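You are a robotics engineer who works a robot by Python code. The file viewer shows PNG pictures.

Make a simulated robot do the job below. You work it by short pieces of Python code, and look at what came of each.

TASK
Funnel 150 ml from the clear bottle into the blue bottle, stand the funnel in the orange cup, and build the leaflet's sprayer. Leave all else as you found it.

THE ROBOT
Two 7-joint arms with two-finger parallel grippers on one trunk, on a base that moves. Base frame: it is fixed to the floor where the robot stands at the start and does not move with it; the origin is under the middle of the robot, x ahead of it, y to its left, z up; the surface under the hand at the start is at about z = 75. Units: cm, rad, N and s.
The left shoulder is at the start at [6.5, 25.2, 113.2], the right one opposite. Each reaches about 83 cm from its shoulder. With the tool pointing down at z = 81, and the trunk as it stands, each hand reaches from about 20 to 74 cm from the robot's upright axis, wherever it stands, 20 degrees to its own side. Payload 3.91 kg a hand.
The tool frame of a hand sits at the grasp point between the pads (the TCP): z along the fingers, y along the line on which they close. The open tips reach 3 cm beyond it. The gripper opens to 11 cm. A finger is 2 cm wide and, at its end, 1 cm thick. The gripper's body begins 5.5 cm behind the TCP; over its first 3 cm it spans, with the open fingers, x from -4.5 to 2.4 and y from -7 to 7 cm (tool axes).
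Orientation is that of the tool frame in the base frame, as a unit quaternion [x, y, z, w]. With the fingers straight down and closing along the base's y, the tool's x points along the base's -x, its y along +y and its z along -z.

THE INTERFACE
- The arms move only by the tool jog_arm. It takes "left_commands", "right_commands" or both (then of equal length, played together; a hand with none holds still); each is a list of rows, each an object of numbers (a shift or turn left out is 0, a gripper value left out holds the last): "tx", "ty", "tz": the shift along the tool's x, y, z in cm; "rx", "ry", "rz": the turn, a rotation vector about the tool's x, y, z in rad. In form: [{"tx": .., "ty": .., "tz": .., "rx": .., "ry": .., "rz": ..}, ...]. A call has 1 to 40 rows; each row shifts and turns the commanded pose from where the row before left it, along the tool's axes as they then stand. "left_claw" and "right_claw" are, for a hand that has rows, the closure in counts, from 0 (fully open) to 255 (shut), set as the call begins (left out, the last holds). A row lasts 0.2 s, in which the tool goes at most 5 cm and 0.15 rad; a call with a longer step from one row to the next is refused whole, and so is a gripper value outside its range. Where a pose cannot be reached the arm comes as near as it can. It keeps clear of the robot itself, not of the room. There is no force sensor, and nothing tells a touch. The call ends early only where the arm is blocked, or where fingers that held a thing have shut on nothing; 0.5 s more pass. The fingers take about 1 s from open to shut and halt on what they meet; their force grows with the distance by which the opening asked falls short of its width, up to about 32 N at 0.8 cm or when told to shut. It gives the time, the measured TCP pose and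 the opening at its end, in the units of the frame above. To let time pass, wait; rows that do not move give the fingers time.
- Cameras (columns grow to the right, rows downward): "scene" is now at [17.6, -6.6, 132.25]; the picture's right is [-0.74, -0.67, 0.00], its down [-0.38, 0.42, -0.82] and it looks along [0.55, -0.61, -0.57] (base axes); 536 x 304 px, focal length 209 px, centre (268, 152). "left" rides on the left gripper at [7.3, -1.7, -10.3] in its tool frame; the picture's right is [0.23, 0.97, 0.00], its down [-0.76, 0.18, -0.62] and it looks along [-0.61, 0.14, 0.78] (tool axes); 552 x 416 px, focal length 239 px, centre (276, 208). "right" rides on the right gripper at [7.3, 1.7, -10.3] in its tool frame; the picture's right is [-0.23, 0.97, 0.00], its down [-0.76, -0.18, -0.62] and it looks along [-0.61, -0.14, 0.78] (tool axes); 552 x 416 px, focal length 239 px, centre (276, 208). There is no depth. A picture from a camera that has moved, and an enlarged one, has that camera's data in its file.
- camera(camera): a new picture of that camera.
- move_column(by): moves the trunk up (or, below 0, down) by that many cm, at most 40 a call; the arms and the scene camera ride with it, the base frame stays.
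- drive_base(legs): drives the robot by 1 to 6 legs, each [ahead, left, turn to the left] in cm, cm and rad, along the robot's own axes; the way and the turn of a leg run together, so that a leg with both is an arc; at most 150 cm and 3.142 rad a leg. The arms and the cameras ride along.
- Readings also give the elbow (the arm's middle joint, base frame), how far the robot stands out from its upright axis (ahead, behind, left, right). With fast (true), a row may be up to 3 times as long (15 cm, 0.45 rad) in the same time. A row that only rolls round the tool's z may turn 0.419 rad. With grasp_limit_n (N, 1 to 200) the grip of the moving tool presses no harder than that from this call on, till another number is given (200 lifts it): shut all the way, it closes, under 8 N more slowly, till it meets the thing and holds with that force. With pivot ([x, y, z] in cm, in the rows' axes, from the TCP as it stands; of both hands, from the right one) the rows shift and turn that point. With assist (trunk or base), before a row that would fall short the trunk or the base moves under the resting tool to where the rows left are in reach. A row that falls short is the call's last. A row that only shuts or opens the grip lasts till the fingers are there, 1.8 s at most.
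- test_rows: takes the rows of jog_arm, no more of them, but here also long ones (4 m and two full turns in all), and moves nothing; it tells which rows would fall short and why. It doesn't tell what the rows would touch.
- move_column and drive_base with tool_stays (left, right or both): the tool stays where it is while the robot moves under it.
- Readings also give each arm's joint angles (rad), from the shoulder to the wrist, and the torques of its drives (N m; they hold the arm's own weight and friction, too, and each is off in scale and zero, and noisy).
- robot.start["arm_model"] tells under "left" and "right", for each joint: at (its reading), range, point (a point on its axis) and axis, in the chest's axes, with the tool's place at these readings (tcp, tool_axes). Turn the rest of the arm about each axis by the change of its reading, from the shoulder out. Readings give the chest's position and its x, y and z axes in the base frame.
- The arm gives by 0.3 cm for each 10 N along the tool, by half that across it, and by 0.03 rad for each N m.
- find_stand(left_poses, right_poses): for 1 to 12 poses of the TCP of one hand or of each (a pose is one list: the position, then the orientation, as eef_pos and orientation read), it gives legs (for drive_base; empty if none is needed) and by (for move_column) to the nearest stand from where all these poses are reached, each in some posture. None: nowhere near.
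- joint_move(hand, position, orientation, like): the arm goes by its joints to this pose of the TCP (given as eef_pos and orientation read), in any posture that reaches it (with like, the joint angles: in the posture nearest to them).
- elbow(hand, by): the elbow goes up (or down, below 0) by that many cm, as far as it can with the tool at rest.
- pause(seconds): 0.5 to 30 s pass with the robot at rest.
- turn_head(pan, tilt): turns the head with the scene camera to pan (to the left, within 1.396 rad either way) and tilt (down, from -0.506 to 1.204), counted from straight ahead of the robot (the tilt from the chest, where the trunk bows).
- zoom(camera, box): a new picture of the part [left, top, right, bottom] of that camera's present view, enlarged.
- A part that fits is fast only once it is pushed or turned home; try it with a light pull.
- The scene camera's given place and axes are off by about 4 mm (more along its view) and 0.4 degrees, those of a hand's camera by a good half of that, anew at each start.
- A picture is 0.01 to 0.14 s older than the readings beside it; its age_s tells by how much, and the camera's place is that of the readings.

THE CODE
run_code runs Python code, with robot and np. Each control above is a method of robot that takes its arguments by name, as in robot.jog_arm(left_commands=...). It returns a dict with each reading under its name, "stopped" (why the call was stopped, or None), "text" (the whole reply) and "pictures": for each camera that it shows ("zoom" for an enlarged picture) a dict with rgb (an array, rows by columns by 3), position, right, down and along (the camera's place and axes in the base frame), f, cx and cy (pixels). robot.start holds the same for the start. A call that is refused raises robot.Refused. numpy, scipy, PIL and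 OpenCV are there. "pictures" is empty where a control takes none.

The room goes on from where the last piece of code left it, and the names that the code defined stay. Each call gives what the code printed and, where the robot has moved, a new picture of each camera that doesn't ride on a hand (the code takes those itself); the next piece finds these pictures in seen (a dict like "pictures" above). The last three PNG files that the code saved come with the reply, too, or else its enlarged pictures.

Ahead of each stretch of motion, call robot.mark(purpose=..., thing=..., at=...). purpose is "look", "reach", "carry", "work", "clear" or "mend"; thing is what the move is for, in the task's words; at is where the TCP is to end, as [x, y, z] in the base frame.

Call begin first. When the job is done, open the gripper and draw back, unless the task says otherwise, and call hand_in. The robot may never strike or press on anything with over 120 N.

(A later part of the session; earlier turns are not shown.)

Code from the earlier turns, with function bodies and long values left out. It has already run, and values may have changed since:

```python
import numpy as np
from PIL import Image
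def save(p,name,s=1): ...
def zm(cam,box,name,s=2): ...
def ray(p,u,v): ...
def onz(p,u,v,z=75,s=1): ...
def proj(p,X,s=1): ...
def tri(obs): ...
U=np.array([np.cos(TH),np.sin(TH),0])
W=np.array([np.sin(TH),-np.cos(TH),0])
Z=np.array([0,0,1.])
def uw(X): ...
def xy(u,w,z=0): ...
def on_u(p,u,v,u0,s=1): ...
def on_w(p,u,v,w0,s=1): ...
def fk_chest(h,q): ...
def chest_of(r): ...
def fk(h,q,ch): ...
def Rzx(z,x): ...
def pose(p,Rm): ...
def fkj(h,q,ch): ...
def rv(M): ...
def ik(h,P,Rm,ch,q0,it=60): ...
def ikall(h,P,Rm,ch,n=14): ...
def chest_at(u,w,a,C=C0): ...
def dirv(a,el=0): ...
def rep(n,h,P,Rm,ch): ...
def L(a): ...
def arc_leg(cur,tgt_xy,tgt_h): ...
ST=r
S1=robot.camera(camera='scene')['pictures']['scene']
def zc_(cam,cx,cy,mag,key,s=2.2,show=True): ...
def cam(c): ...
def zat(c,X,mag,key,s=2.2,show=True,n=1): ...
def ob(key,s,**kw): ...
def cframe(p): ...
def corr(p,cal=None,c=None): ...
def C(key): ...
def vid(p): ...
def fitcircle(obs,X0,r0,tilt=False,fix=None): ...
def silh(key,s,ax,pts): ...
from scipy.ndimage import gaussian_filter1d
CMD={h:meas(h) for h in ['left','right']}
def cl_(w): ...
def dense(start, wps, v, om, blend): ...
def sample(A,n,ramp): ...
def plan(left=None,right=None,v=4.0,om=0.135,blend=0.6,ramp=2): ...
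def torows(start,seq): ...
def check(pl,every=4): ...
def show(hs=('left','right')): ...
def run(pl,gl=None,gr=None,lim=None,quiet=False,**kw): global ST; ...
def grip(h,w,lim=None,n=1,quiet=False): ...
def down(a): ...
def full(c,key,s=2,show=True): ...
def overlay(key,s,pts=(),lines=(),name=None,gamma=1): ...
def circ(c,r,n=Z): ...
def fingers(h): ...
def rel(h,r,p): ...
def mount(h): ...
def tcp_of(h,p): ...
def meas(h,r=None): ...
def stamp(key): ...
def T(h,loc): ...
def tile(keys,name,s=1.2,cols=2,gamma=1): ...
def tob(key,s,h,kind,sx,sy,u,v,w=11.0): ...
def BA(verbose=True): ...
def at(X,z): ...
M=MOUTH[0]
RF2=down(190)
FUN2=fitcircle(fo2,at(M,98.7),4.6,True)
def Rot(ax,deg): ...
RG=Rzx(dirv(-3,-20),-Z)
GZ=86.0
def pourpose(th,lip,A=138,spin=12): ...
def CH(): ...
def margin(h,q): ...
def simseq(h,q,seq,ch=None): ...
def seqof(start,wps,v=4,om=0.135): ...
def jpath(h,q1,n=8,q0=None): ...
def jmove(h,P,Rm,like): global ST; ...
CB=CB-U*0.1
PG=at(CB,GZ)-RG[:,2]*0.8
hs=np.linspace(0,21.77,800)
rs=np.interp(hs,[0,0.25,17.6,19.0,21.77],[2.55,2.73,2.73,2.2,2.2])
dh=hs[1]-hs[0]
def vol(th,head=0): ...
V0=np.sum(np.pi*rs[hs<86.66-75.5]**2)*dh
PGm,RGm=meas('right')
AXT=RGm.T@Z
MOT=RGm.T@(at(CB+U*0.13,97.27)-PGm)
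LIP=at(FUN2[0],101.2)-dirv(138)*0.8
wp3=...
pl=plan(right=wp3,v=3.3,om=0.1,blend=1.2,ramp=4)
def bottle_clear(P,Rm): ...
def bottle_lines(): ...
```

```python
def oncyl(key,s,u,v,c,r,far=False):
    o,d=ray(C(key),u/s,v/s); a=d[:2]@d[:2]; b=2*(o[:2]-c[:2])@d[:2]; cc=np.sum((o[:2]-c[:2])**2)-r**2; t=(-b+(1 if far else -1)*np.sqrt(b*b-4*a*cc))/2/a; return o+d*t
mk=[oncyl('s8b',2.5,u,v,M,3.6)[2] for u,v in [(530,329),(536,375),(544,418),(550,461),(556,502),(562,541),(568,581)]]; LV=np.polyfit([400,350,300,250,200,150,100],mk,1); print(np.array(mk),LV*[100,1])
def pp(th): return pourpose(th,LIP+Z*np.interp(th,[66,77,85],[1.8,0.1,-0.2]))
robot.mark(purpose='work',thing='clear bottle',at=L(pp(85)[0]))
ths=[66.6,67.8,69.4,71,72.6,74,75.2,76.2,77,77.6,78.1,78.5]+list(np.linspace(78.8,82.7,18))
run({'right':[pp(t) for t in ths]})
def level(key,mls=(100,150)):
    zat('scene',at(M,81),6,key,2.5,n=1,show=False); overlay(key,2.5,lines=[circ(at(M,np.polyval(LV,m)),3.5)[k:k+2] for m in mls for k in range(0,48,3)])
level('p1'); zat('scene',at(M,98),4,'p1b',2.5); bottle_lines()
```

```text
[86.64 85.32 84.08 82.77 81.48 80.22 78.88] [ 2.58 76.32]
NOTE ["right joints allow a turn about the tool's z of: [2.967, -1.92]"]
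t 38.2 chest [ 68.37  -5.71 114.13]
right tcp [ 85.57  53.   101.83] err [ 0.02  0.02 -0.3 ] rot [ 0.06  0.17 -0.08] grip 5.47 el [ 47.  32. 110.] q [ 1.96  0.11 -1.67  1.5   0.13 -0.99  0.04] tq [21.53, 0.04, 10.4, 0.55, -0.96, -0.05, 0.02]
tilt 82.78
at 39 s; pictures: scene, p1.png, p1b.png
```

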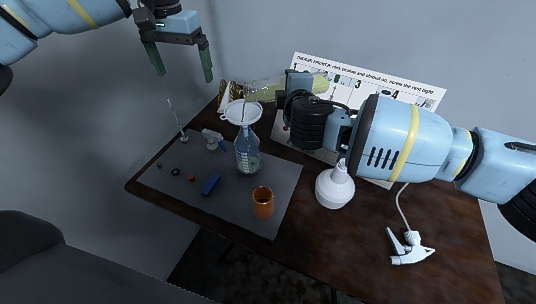

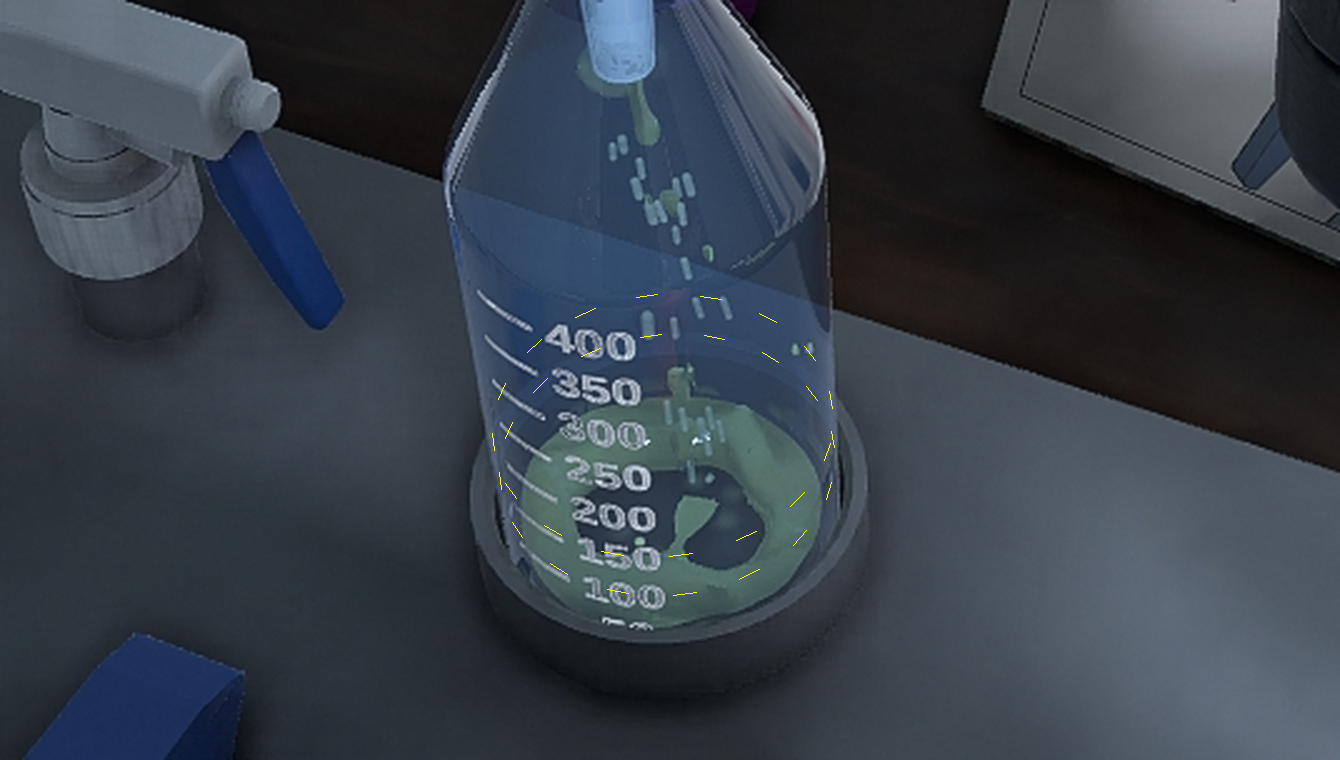

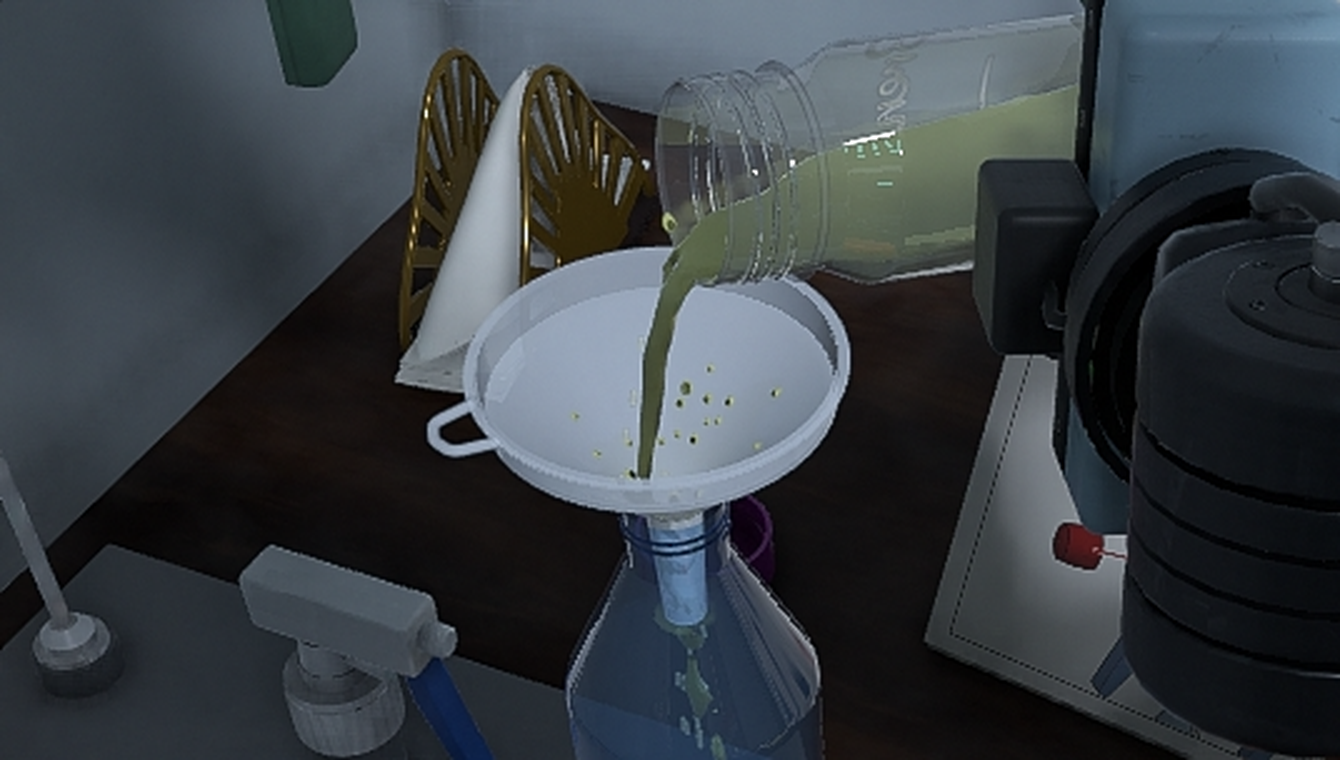

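```python
level('p1',(50,100,150)); zat('scene',at(M,98),4,'p1b',2.5); _=bottle_lines()
```

```text
tilt 82.78
at 42 s; pictures: p1.png, p1b.png
```

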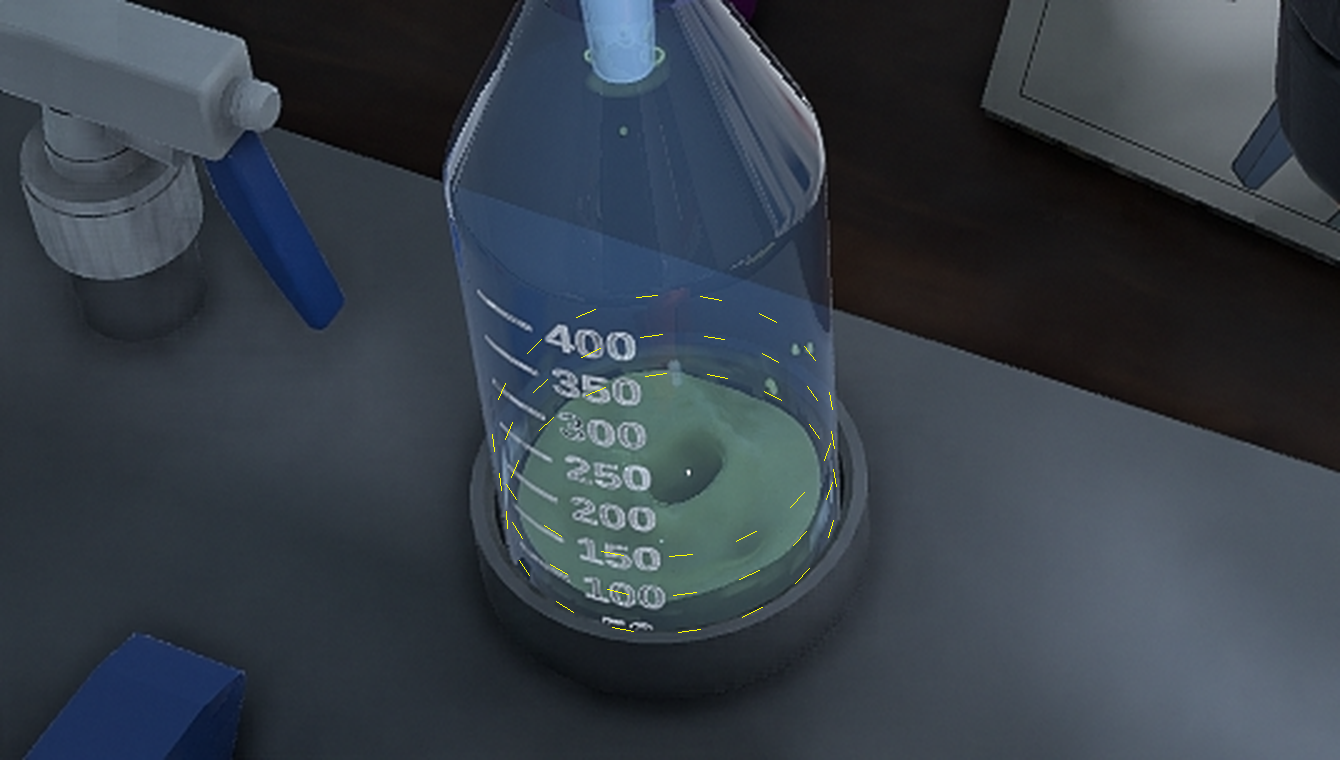

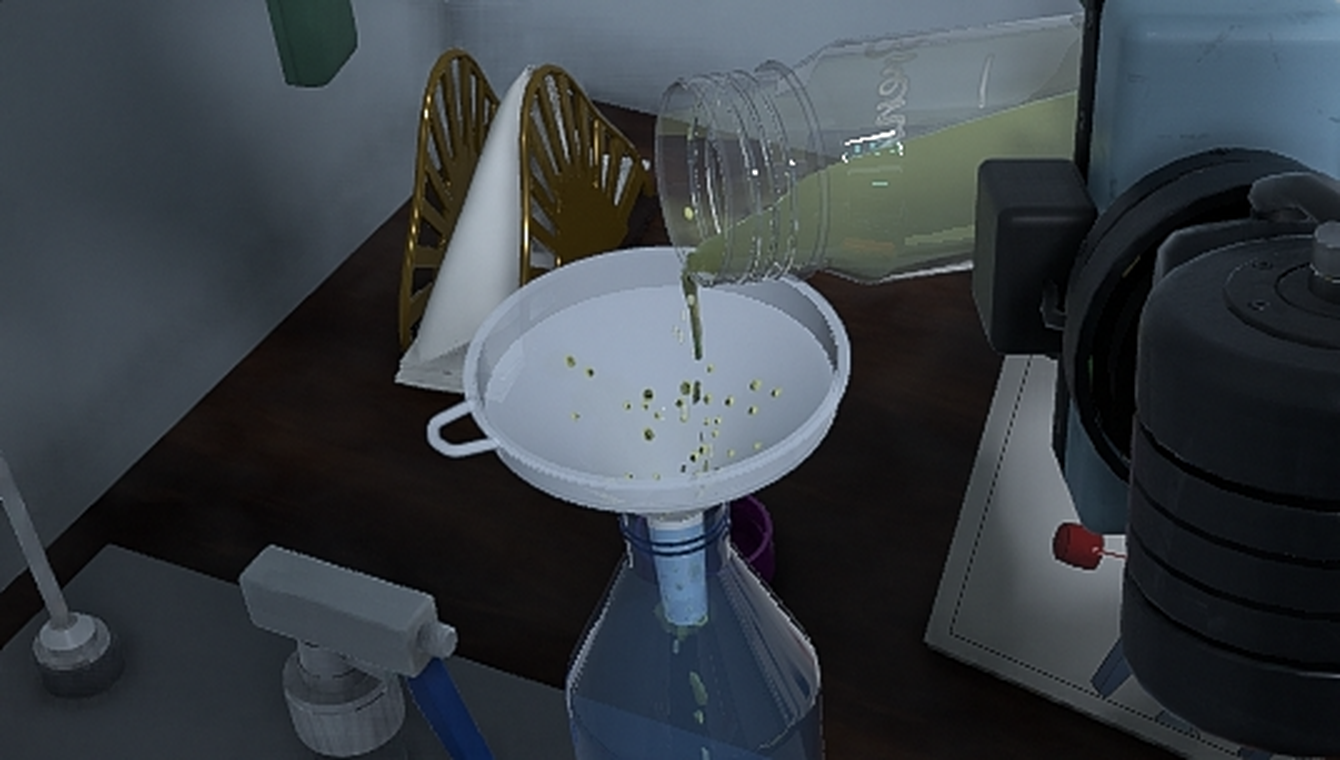

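```python
level('p0',(50,100,150))
run({'right':[pp(t) for t in np.linspace(83,85.2,9)]})
level('p1',(50,100,150)); _=bottle_lines()
```

```text
NOTE ["right joints allow a turn about the tool's z of: [2.967, -1.92]"]
t 47.4 chest [ 68.36  -5.72 114.13]
right tcp [ 85.74  52.94 102.43] err [ 0.15  0.   -0.11] rot [-0.05  0.28  0.12] grip 5.46 el [ 46.  32. 111.] q [ 1.97  0.11 -1.68  1.51  0.12 -1.    0.01] tq [21.23, -0.52, 10.28, -0.11, -0.88, 0.08, -0.02]
tilt 85.28
at 48 s; pictures: scene, p0.png, p1.png
```

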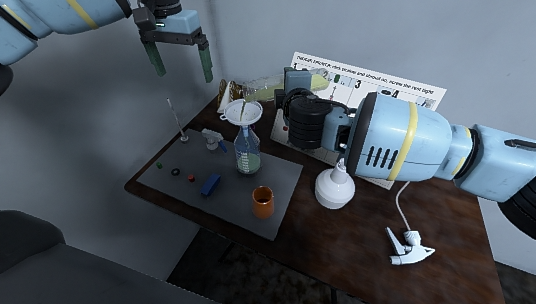

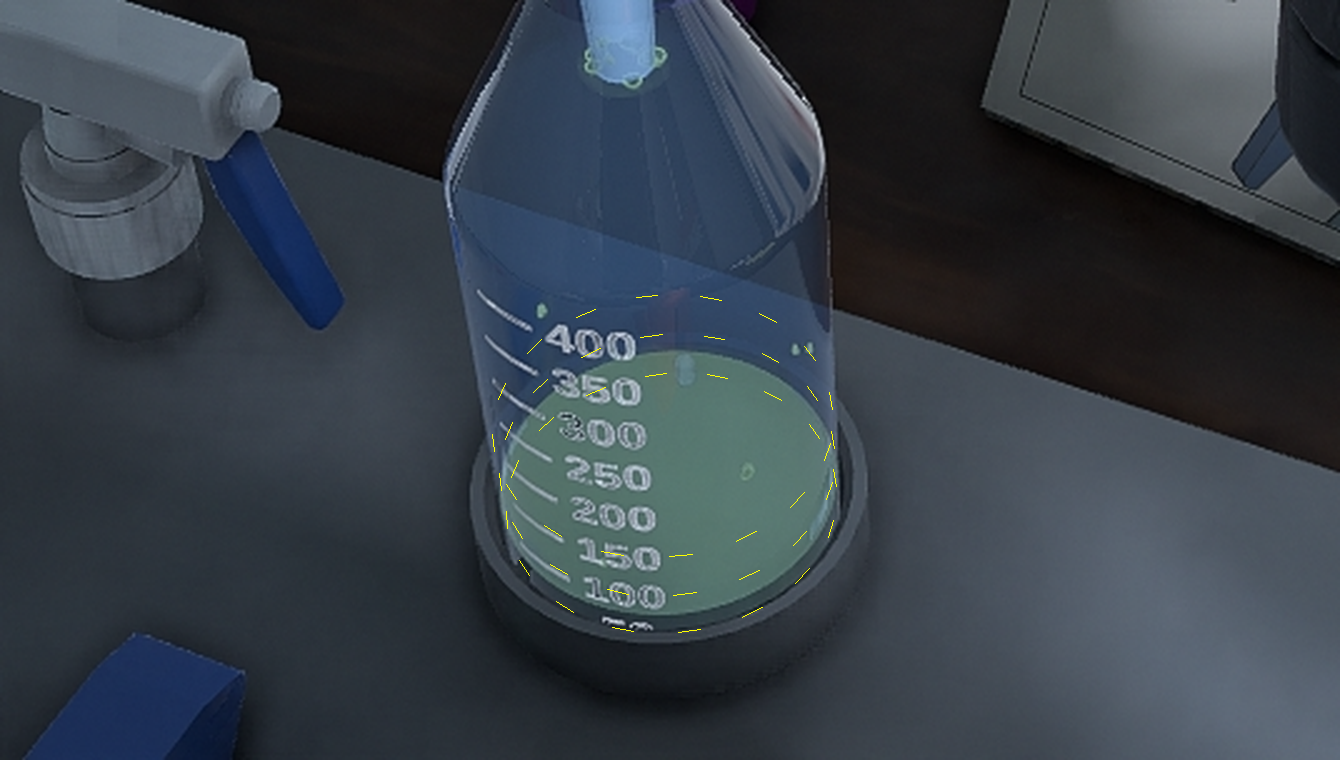

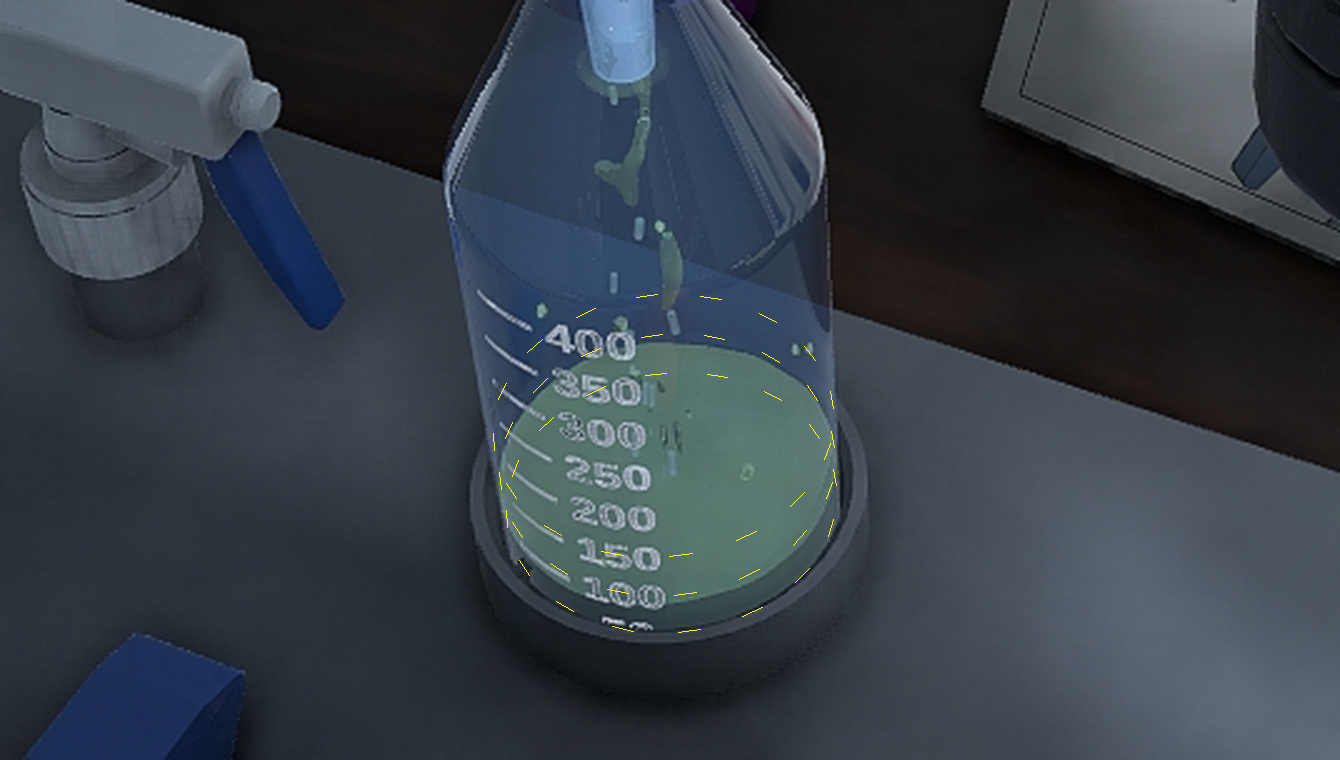

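```python
level('p1',(100,150)); zat('scene',at(M,98),4,'p1b',2.5)
```

```text
at 49 s; pictures: p1.png, p1b.png
```

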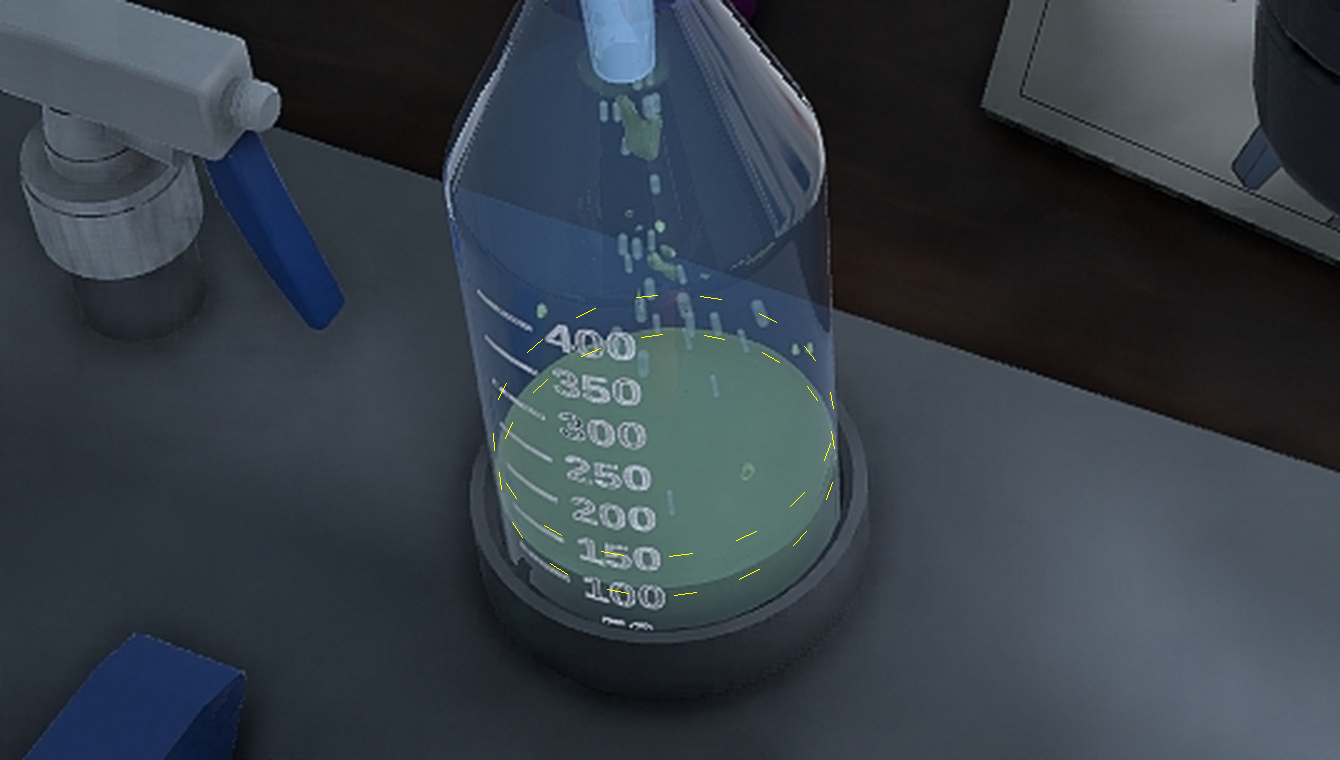

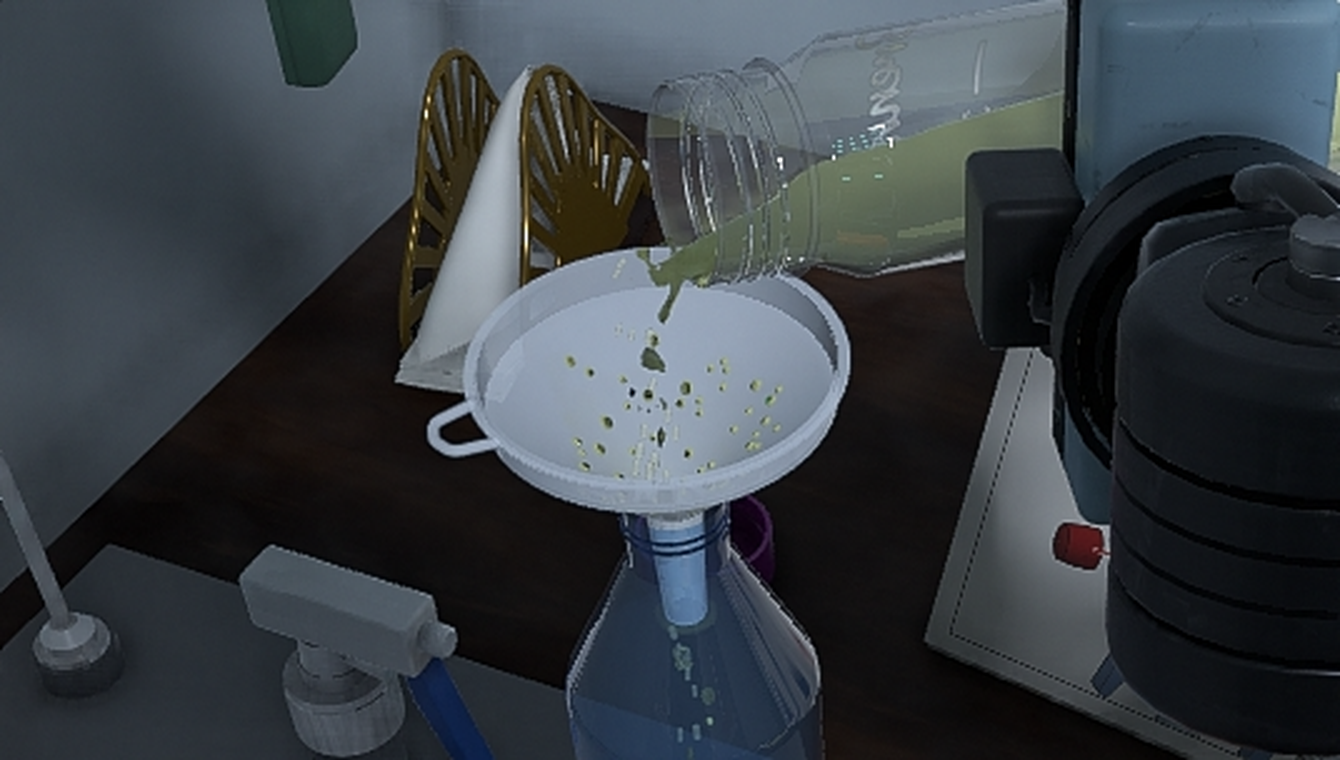

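```python
from scipy.ndimage import map_coordinates
BOXL=None
def read_ml(key='p1',draw=False):
    u,v=proj(S1,at(M,81)); p=zc_('scene',u,v,6,key,show=False); p['cam']='scene'; pc=corr(p); a=p['rgb'].astype(float); gb=a[...,1]-a[...,2]
    d0=np.arctan2(*(M-pc['position'])[[1,0]]); mls=np.arange(60,220,1.0); out=[]
    for da in np.radians(np.linspace(-35,10,16)):
        uv=np.array([proj(pc,at(M,np.polyval(LV,m))+3.5*np.array([np.cos(d0+da),np.sin(d0+da),0])) for m in mls])-0.5
        g=map_coordinates(gb,[uv[:,1],uv[:,0]],order=1); out.append(mls[np.argmin(gaussian_filter1d(g,3,order=1))])
    if draw: overlay(key,2.5,lines=[circ(at(M,np.polyval(LV,m)),3.5)[k:k+2] for m in (150,) for k in range(0,48,3)])
    return float(np.median(out))
print(read_ml(draw=True))
```

```text
133.0
at 52 s; pictures: p1.png
```

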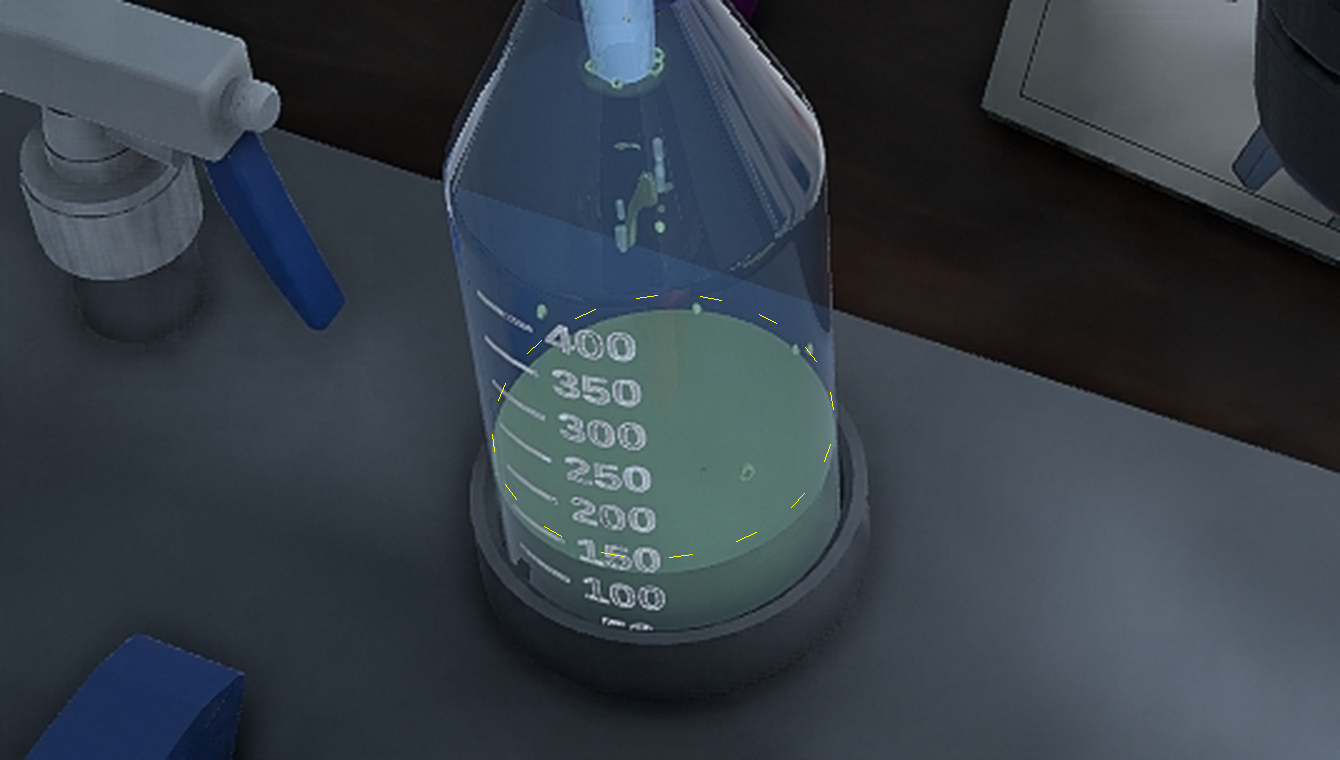

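```python
v=read_ml(); print(v); th=85.2
dth=float(np.clip((153-v)/21,0,1.0)); th2=th+dth
run({'right':[pp(t) for t in np.linspace(th,th2,4)[1:]]},quiet=True); prev=v
for i in range(8):
    v=read_ml(); print(ST['time_s'],v)
    if v+0.7*max(v-prev,0)>=150.5: break
    prev=v; ST=robot.pause(seconds=0.5)
if v>=145:
    run({'right':[pp(t) for t in [th2-1.2,th2-3,th2-5.5,78,75,72,69,67,66]]})
print(read_ml(draw=True)); zat('scene',at(M,98),4,'p1b',2.5)
```

```text
136.0
NOTE ["right joints allow a turn about the tool's z of: [2.967, -1.92]"]
54.6 136.0
55.2 137.0
55.7 146.0
NOTE ["right joints allow a turn about the tool's z of: [2.793, -2.269]"]
t 57.9 chest [ 68.47  -5.75 114.23]
right tcp [ 85.85  52.76 100.58] err [ 0.18 -0.09 -0.18] rot [-0.02 -0.12 -0.17] grip 5.45 el [ 45.  32. 108.] q [ 1.9   0.13 -1.58  1.49  0.24 -0.91  0.13] tq [19.97, -1.29, 9.42, 0.77, -0.84, 0.29, 0.05]
147.0
at 58 s; pictures: scene, p1.png, p1b.png
```

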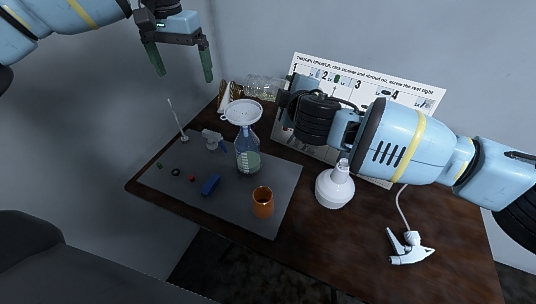

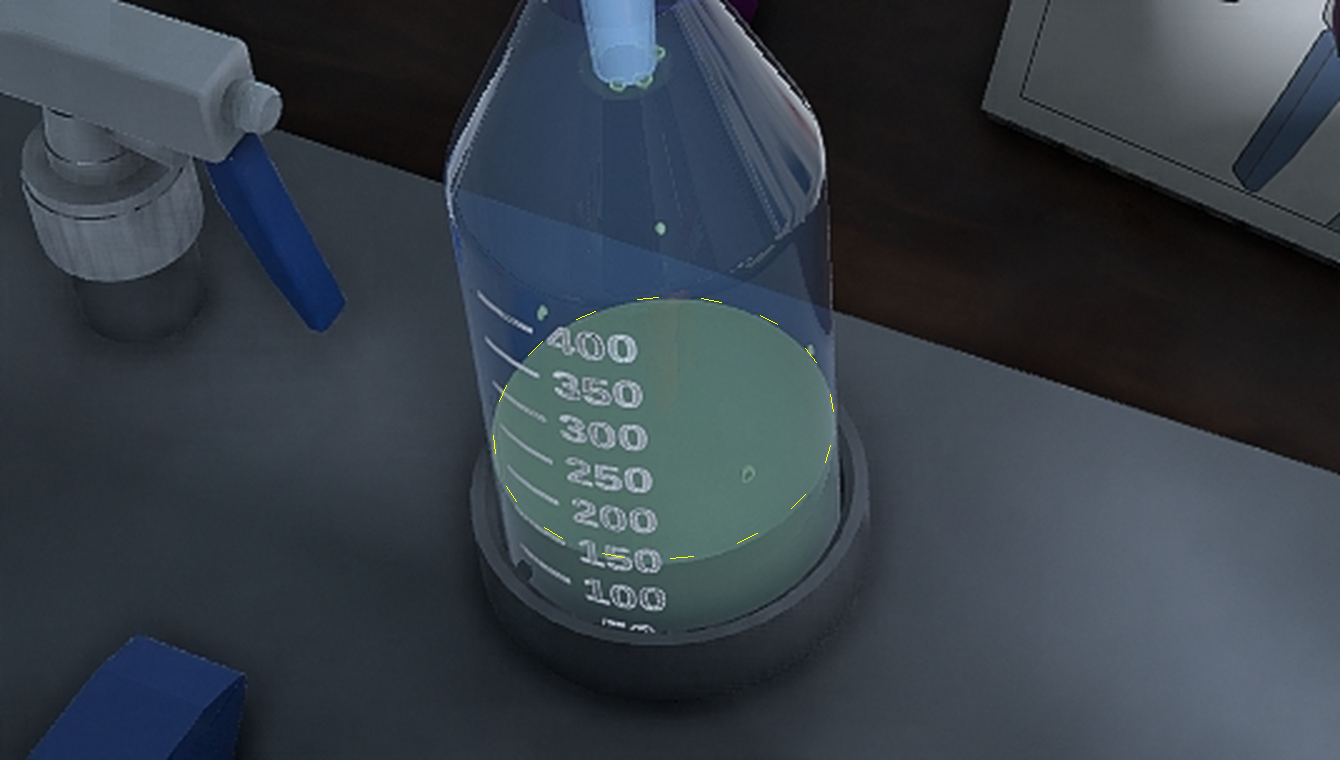

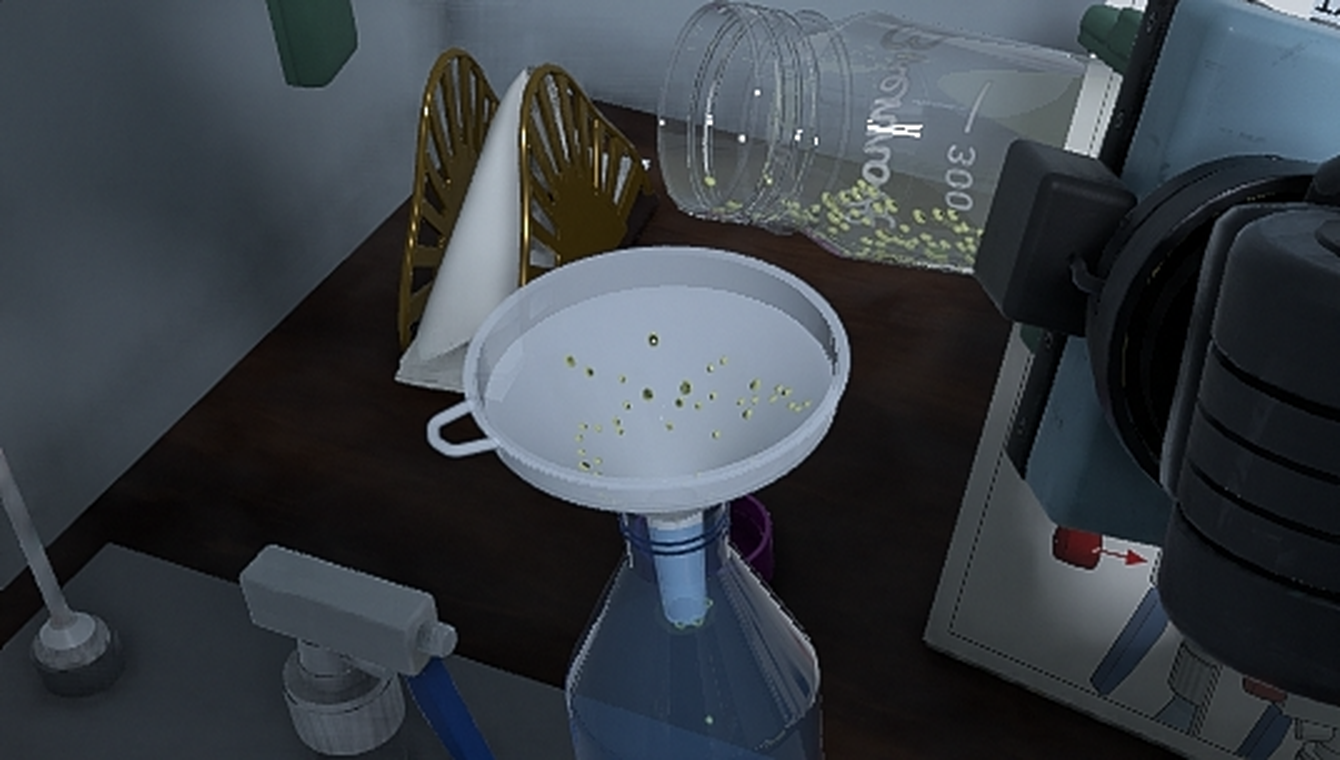

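```python
print([read_ml() for i in range(3)])
zat('left',at(M,80.2),6,'l9a',show=False,n=3); overlay('l9a',2.2,lines=[circ(at(M,np.polyval(LV,150)),3.5)[k:k+2] for k in range(0,48,4)],gamma=.8)
p=zat('scene',at(M,81),6,'s9a',show=False,n=4); Image.fromarray(p['rgb'][170:250,185:300]).resize((1150,800),Image.BICUBIC).save('s9a.png')
```

```text
[147.0, 147.0, 147.0]
at 58 s; pictures: l9a.png, s9a.png
```

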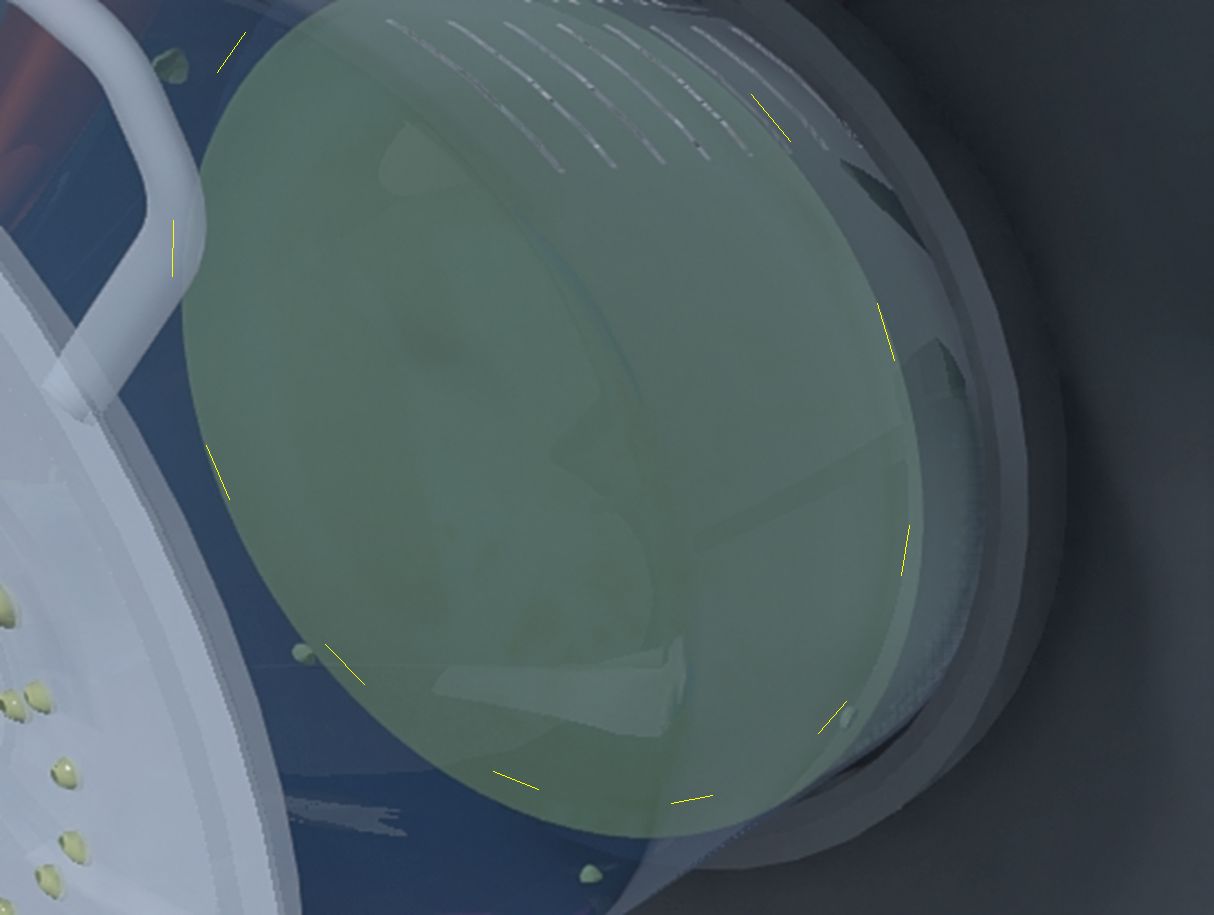

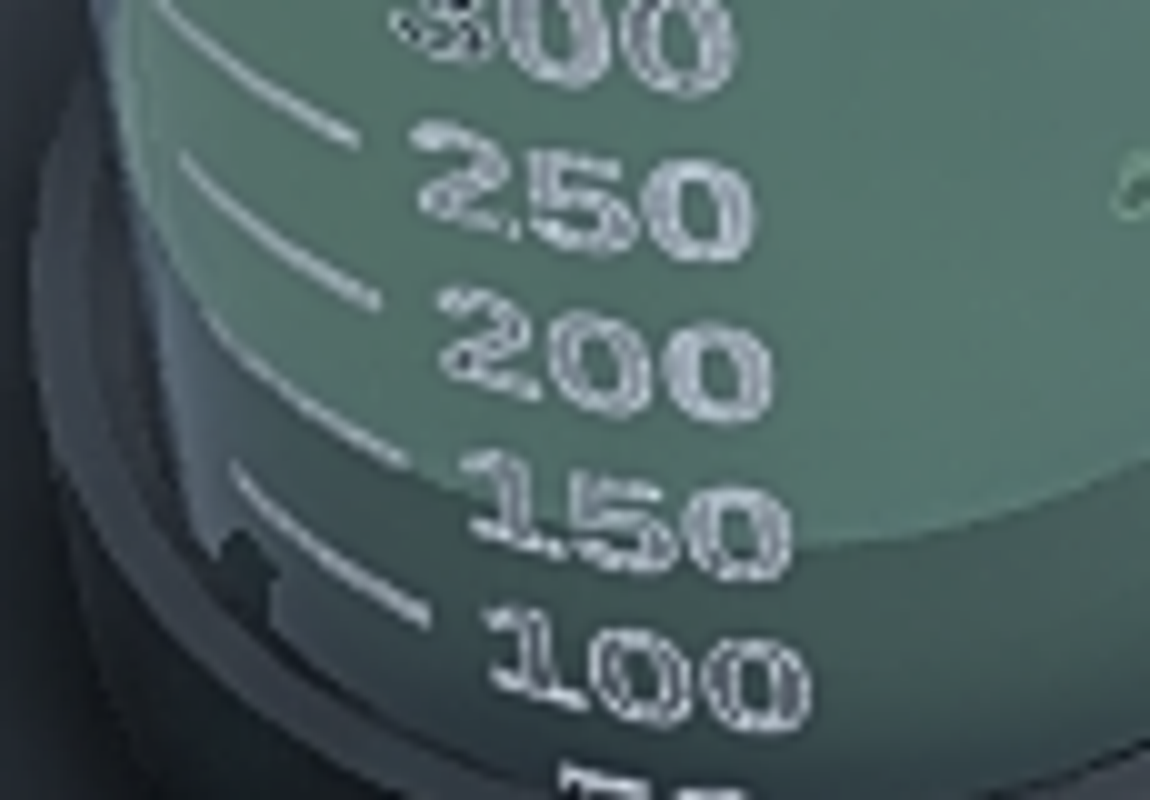

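```python
robot.mark(purpose='carry',thing='clear bottle',at=L(PG))
back=[pourpose(45,LIP+Z*6.5-dirv(138)*4),(xy(66,55.5,106.5),pourpose(16,LIP,110)[1]),(xy(45,58,104),Rzx(dirv(8,-20),-Z)),(PG+Z*7,RG),(PG+Z*1.5,RG,2.5),(PG+Z*0.0,RG,1.0)]
pl=plan(right=back,v=3.8,om=0.12,blend=1.1,ramp=3); print(robot.test_rows(right_commands=torows(CMD['right'],pl['right']))['text'])
run(pl)
zat('scene',at(CB,86),3.6,'s10a',2.5,show=False); overlay('s10a',2.5,lines=[circ(at(CB,z),r) for z,r in [(97.27,2.35),(75.5,2.7)]])
```

```text
every row is in reach
NOTE ["right joints allow a turn about the tool's z of: [3.84, -5.411]"]
t 63.3 chest [ 68.47  -5.77 114.18]
right tcp [35.55 63.92 86.08] err [ 0.17 -0.03 -0.19] rot [-0.2   0.14 -0.  ] grip 5.45 el [22. 19. 97.] q [ 1.24  0.85 -0.97  1.45 -0.05 -0.65  1.28] tq [14.09, 6.76, 7.21, 2.87, -0.18, 0.27, 0.1]
at 63 s; pictures: scene, s10a.png
```

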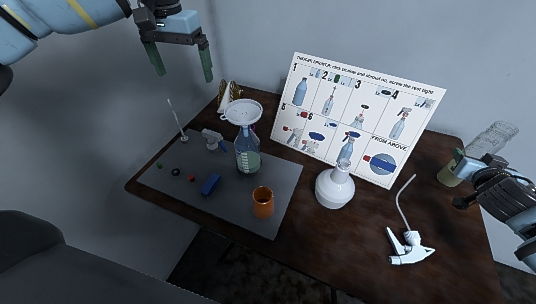

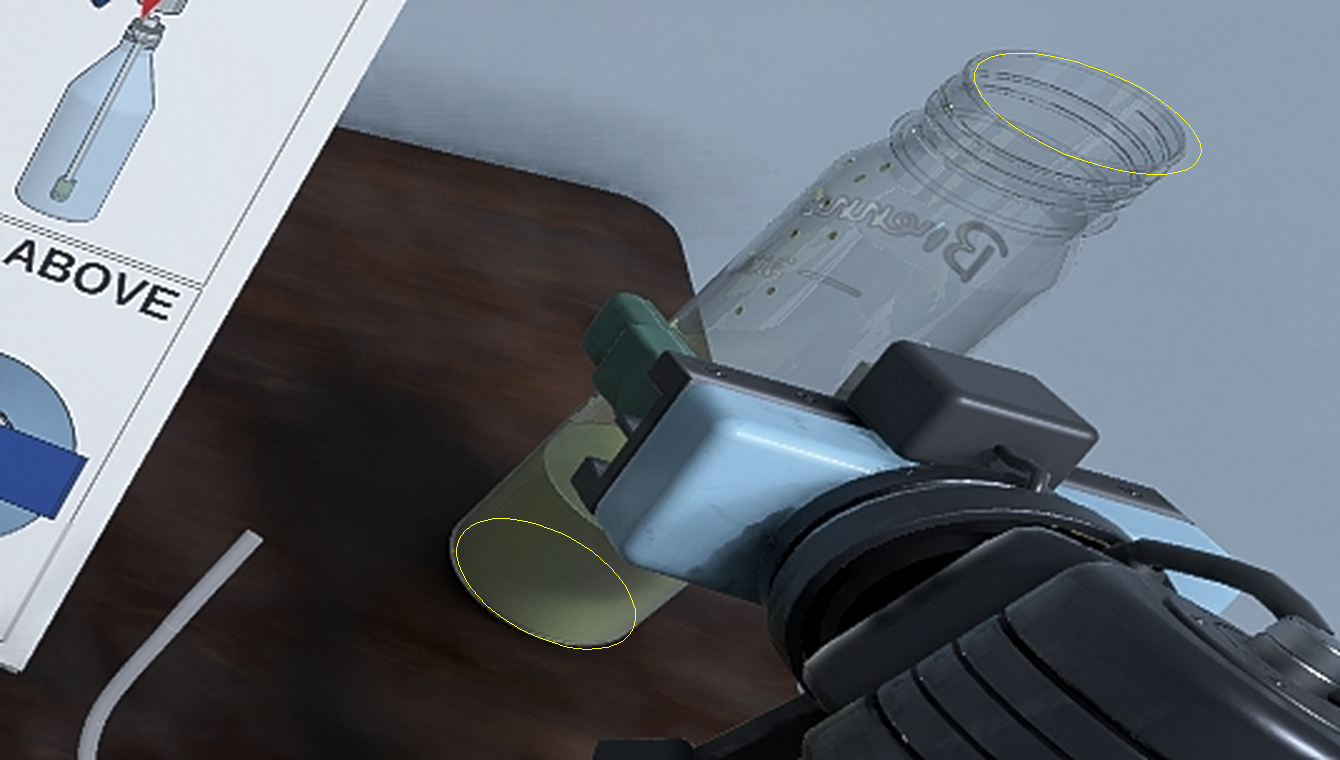

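```python
robot.mark(purpose='clear',thing='clear bottle',at=L(xy(40,51,99)))
grip('right',10,quiet=True)
F2=FUN2[0]; G2=at(F2,99.95)-U*0.08-W*0.08
robot.mark(purpose='reach',thing='funnel',at=L(G2))
pl=plan(right=[(PG-dirv(-3)*7+Z*2,RG,2.5),(xy(40,51,99),Rzx(dirv(6,-12),-Z))],left=[(at(G2,105.5),RF2),(G2,RF2,2.0)])
print(robot.test_rows(**{h+'_commands':torows(CMD[h],pl[h]) for h in pl})['text'])
run(pl)
zat('left',F2,2.2,'l11a',2.2,show=False); overlay('l11a',2.2,lines=fingers('left')+[circ(*FUN2)])
zat('scene',at(CB,84),3.6,'s11a',2.5,show=False); overlay('s11a',2.5,lines=[circ(at(CB,z),r) for z,r in [(86.66-150/23.4,2.73),(75.5,2.7)]])
```

```text
NOTE ["right joints allow a turn about the tool's z of: [3.84, -5.411]"]
every row is in reach
NOTE ["left joints allow a turn about the tool's z of: [3.84, -2.094]", "right joints allow a turn about the tool's z of: [3.491, -5.061]"]
t 66.4 chest [ 68.37  -5.63 114.14]
left tcp [ 94.1   44.45 100.16] err [-0.03 -0.02  0.21] rot [-0.05 -0.09 -0.33] grip 11.0 el [113.  20. 115.] q [ 2.1   0.61 -1.48  1.48  1.61 -1.7   0.93] tq [18.68, -1.02, 8.98, -0.31, -0.18, -0.31, -0.03]
right tcp [40.17 50.98 98.81] err [ 0.17 -0.02 -0.19] rot [ 0.06 -0.03 -0.07] grip 9.99 el [ 15.  13. 103.] q [ 1.14  1.19 -0.88  2.16 -0.04 -0.88  1.36] tq [11.69, 8.81, 8.5, 2.34, -0.47, 0.13, 0.05]
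at 66 s; pictures: scene, l11a.png, s11a.png
```

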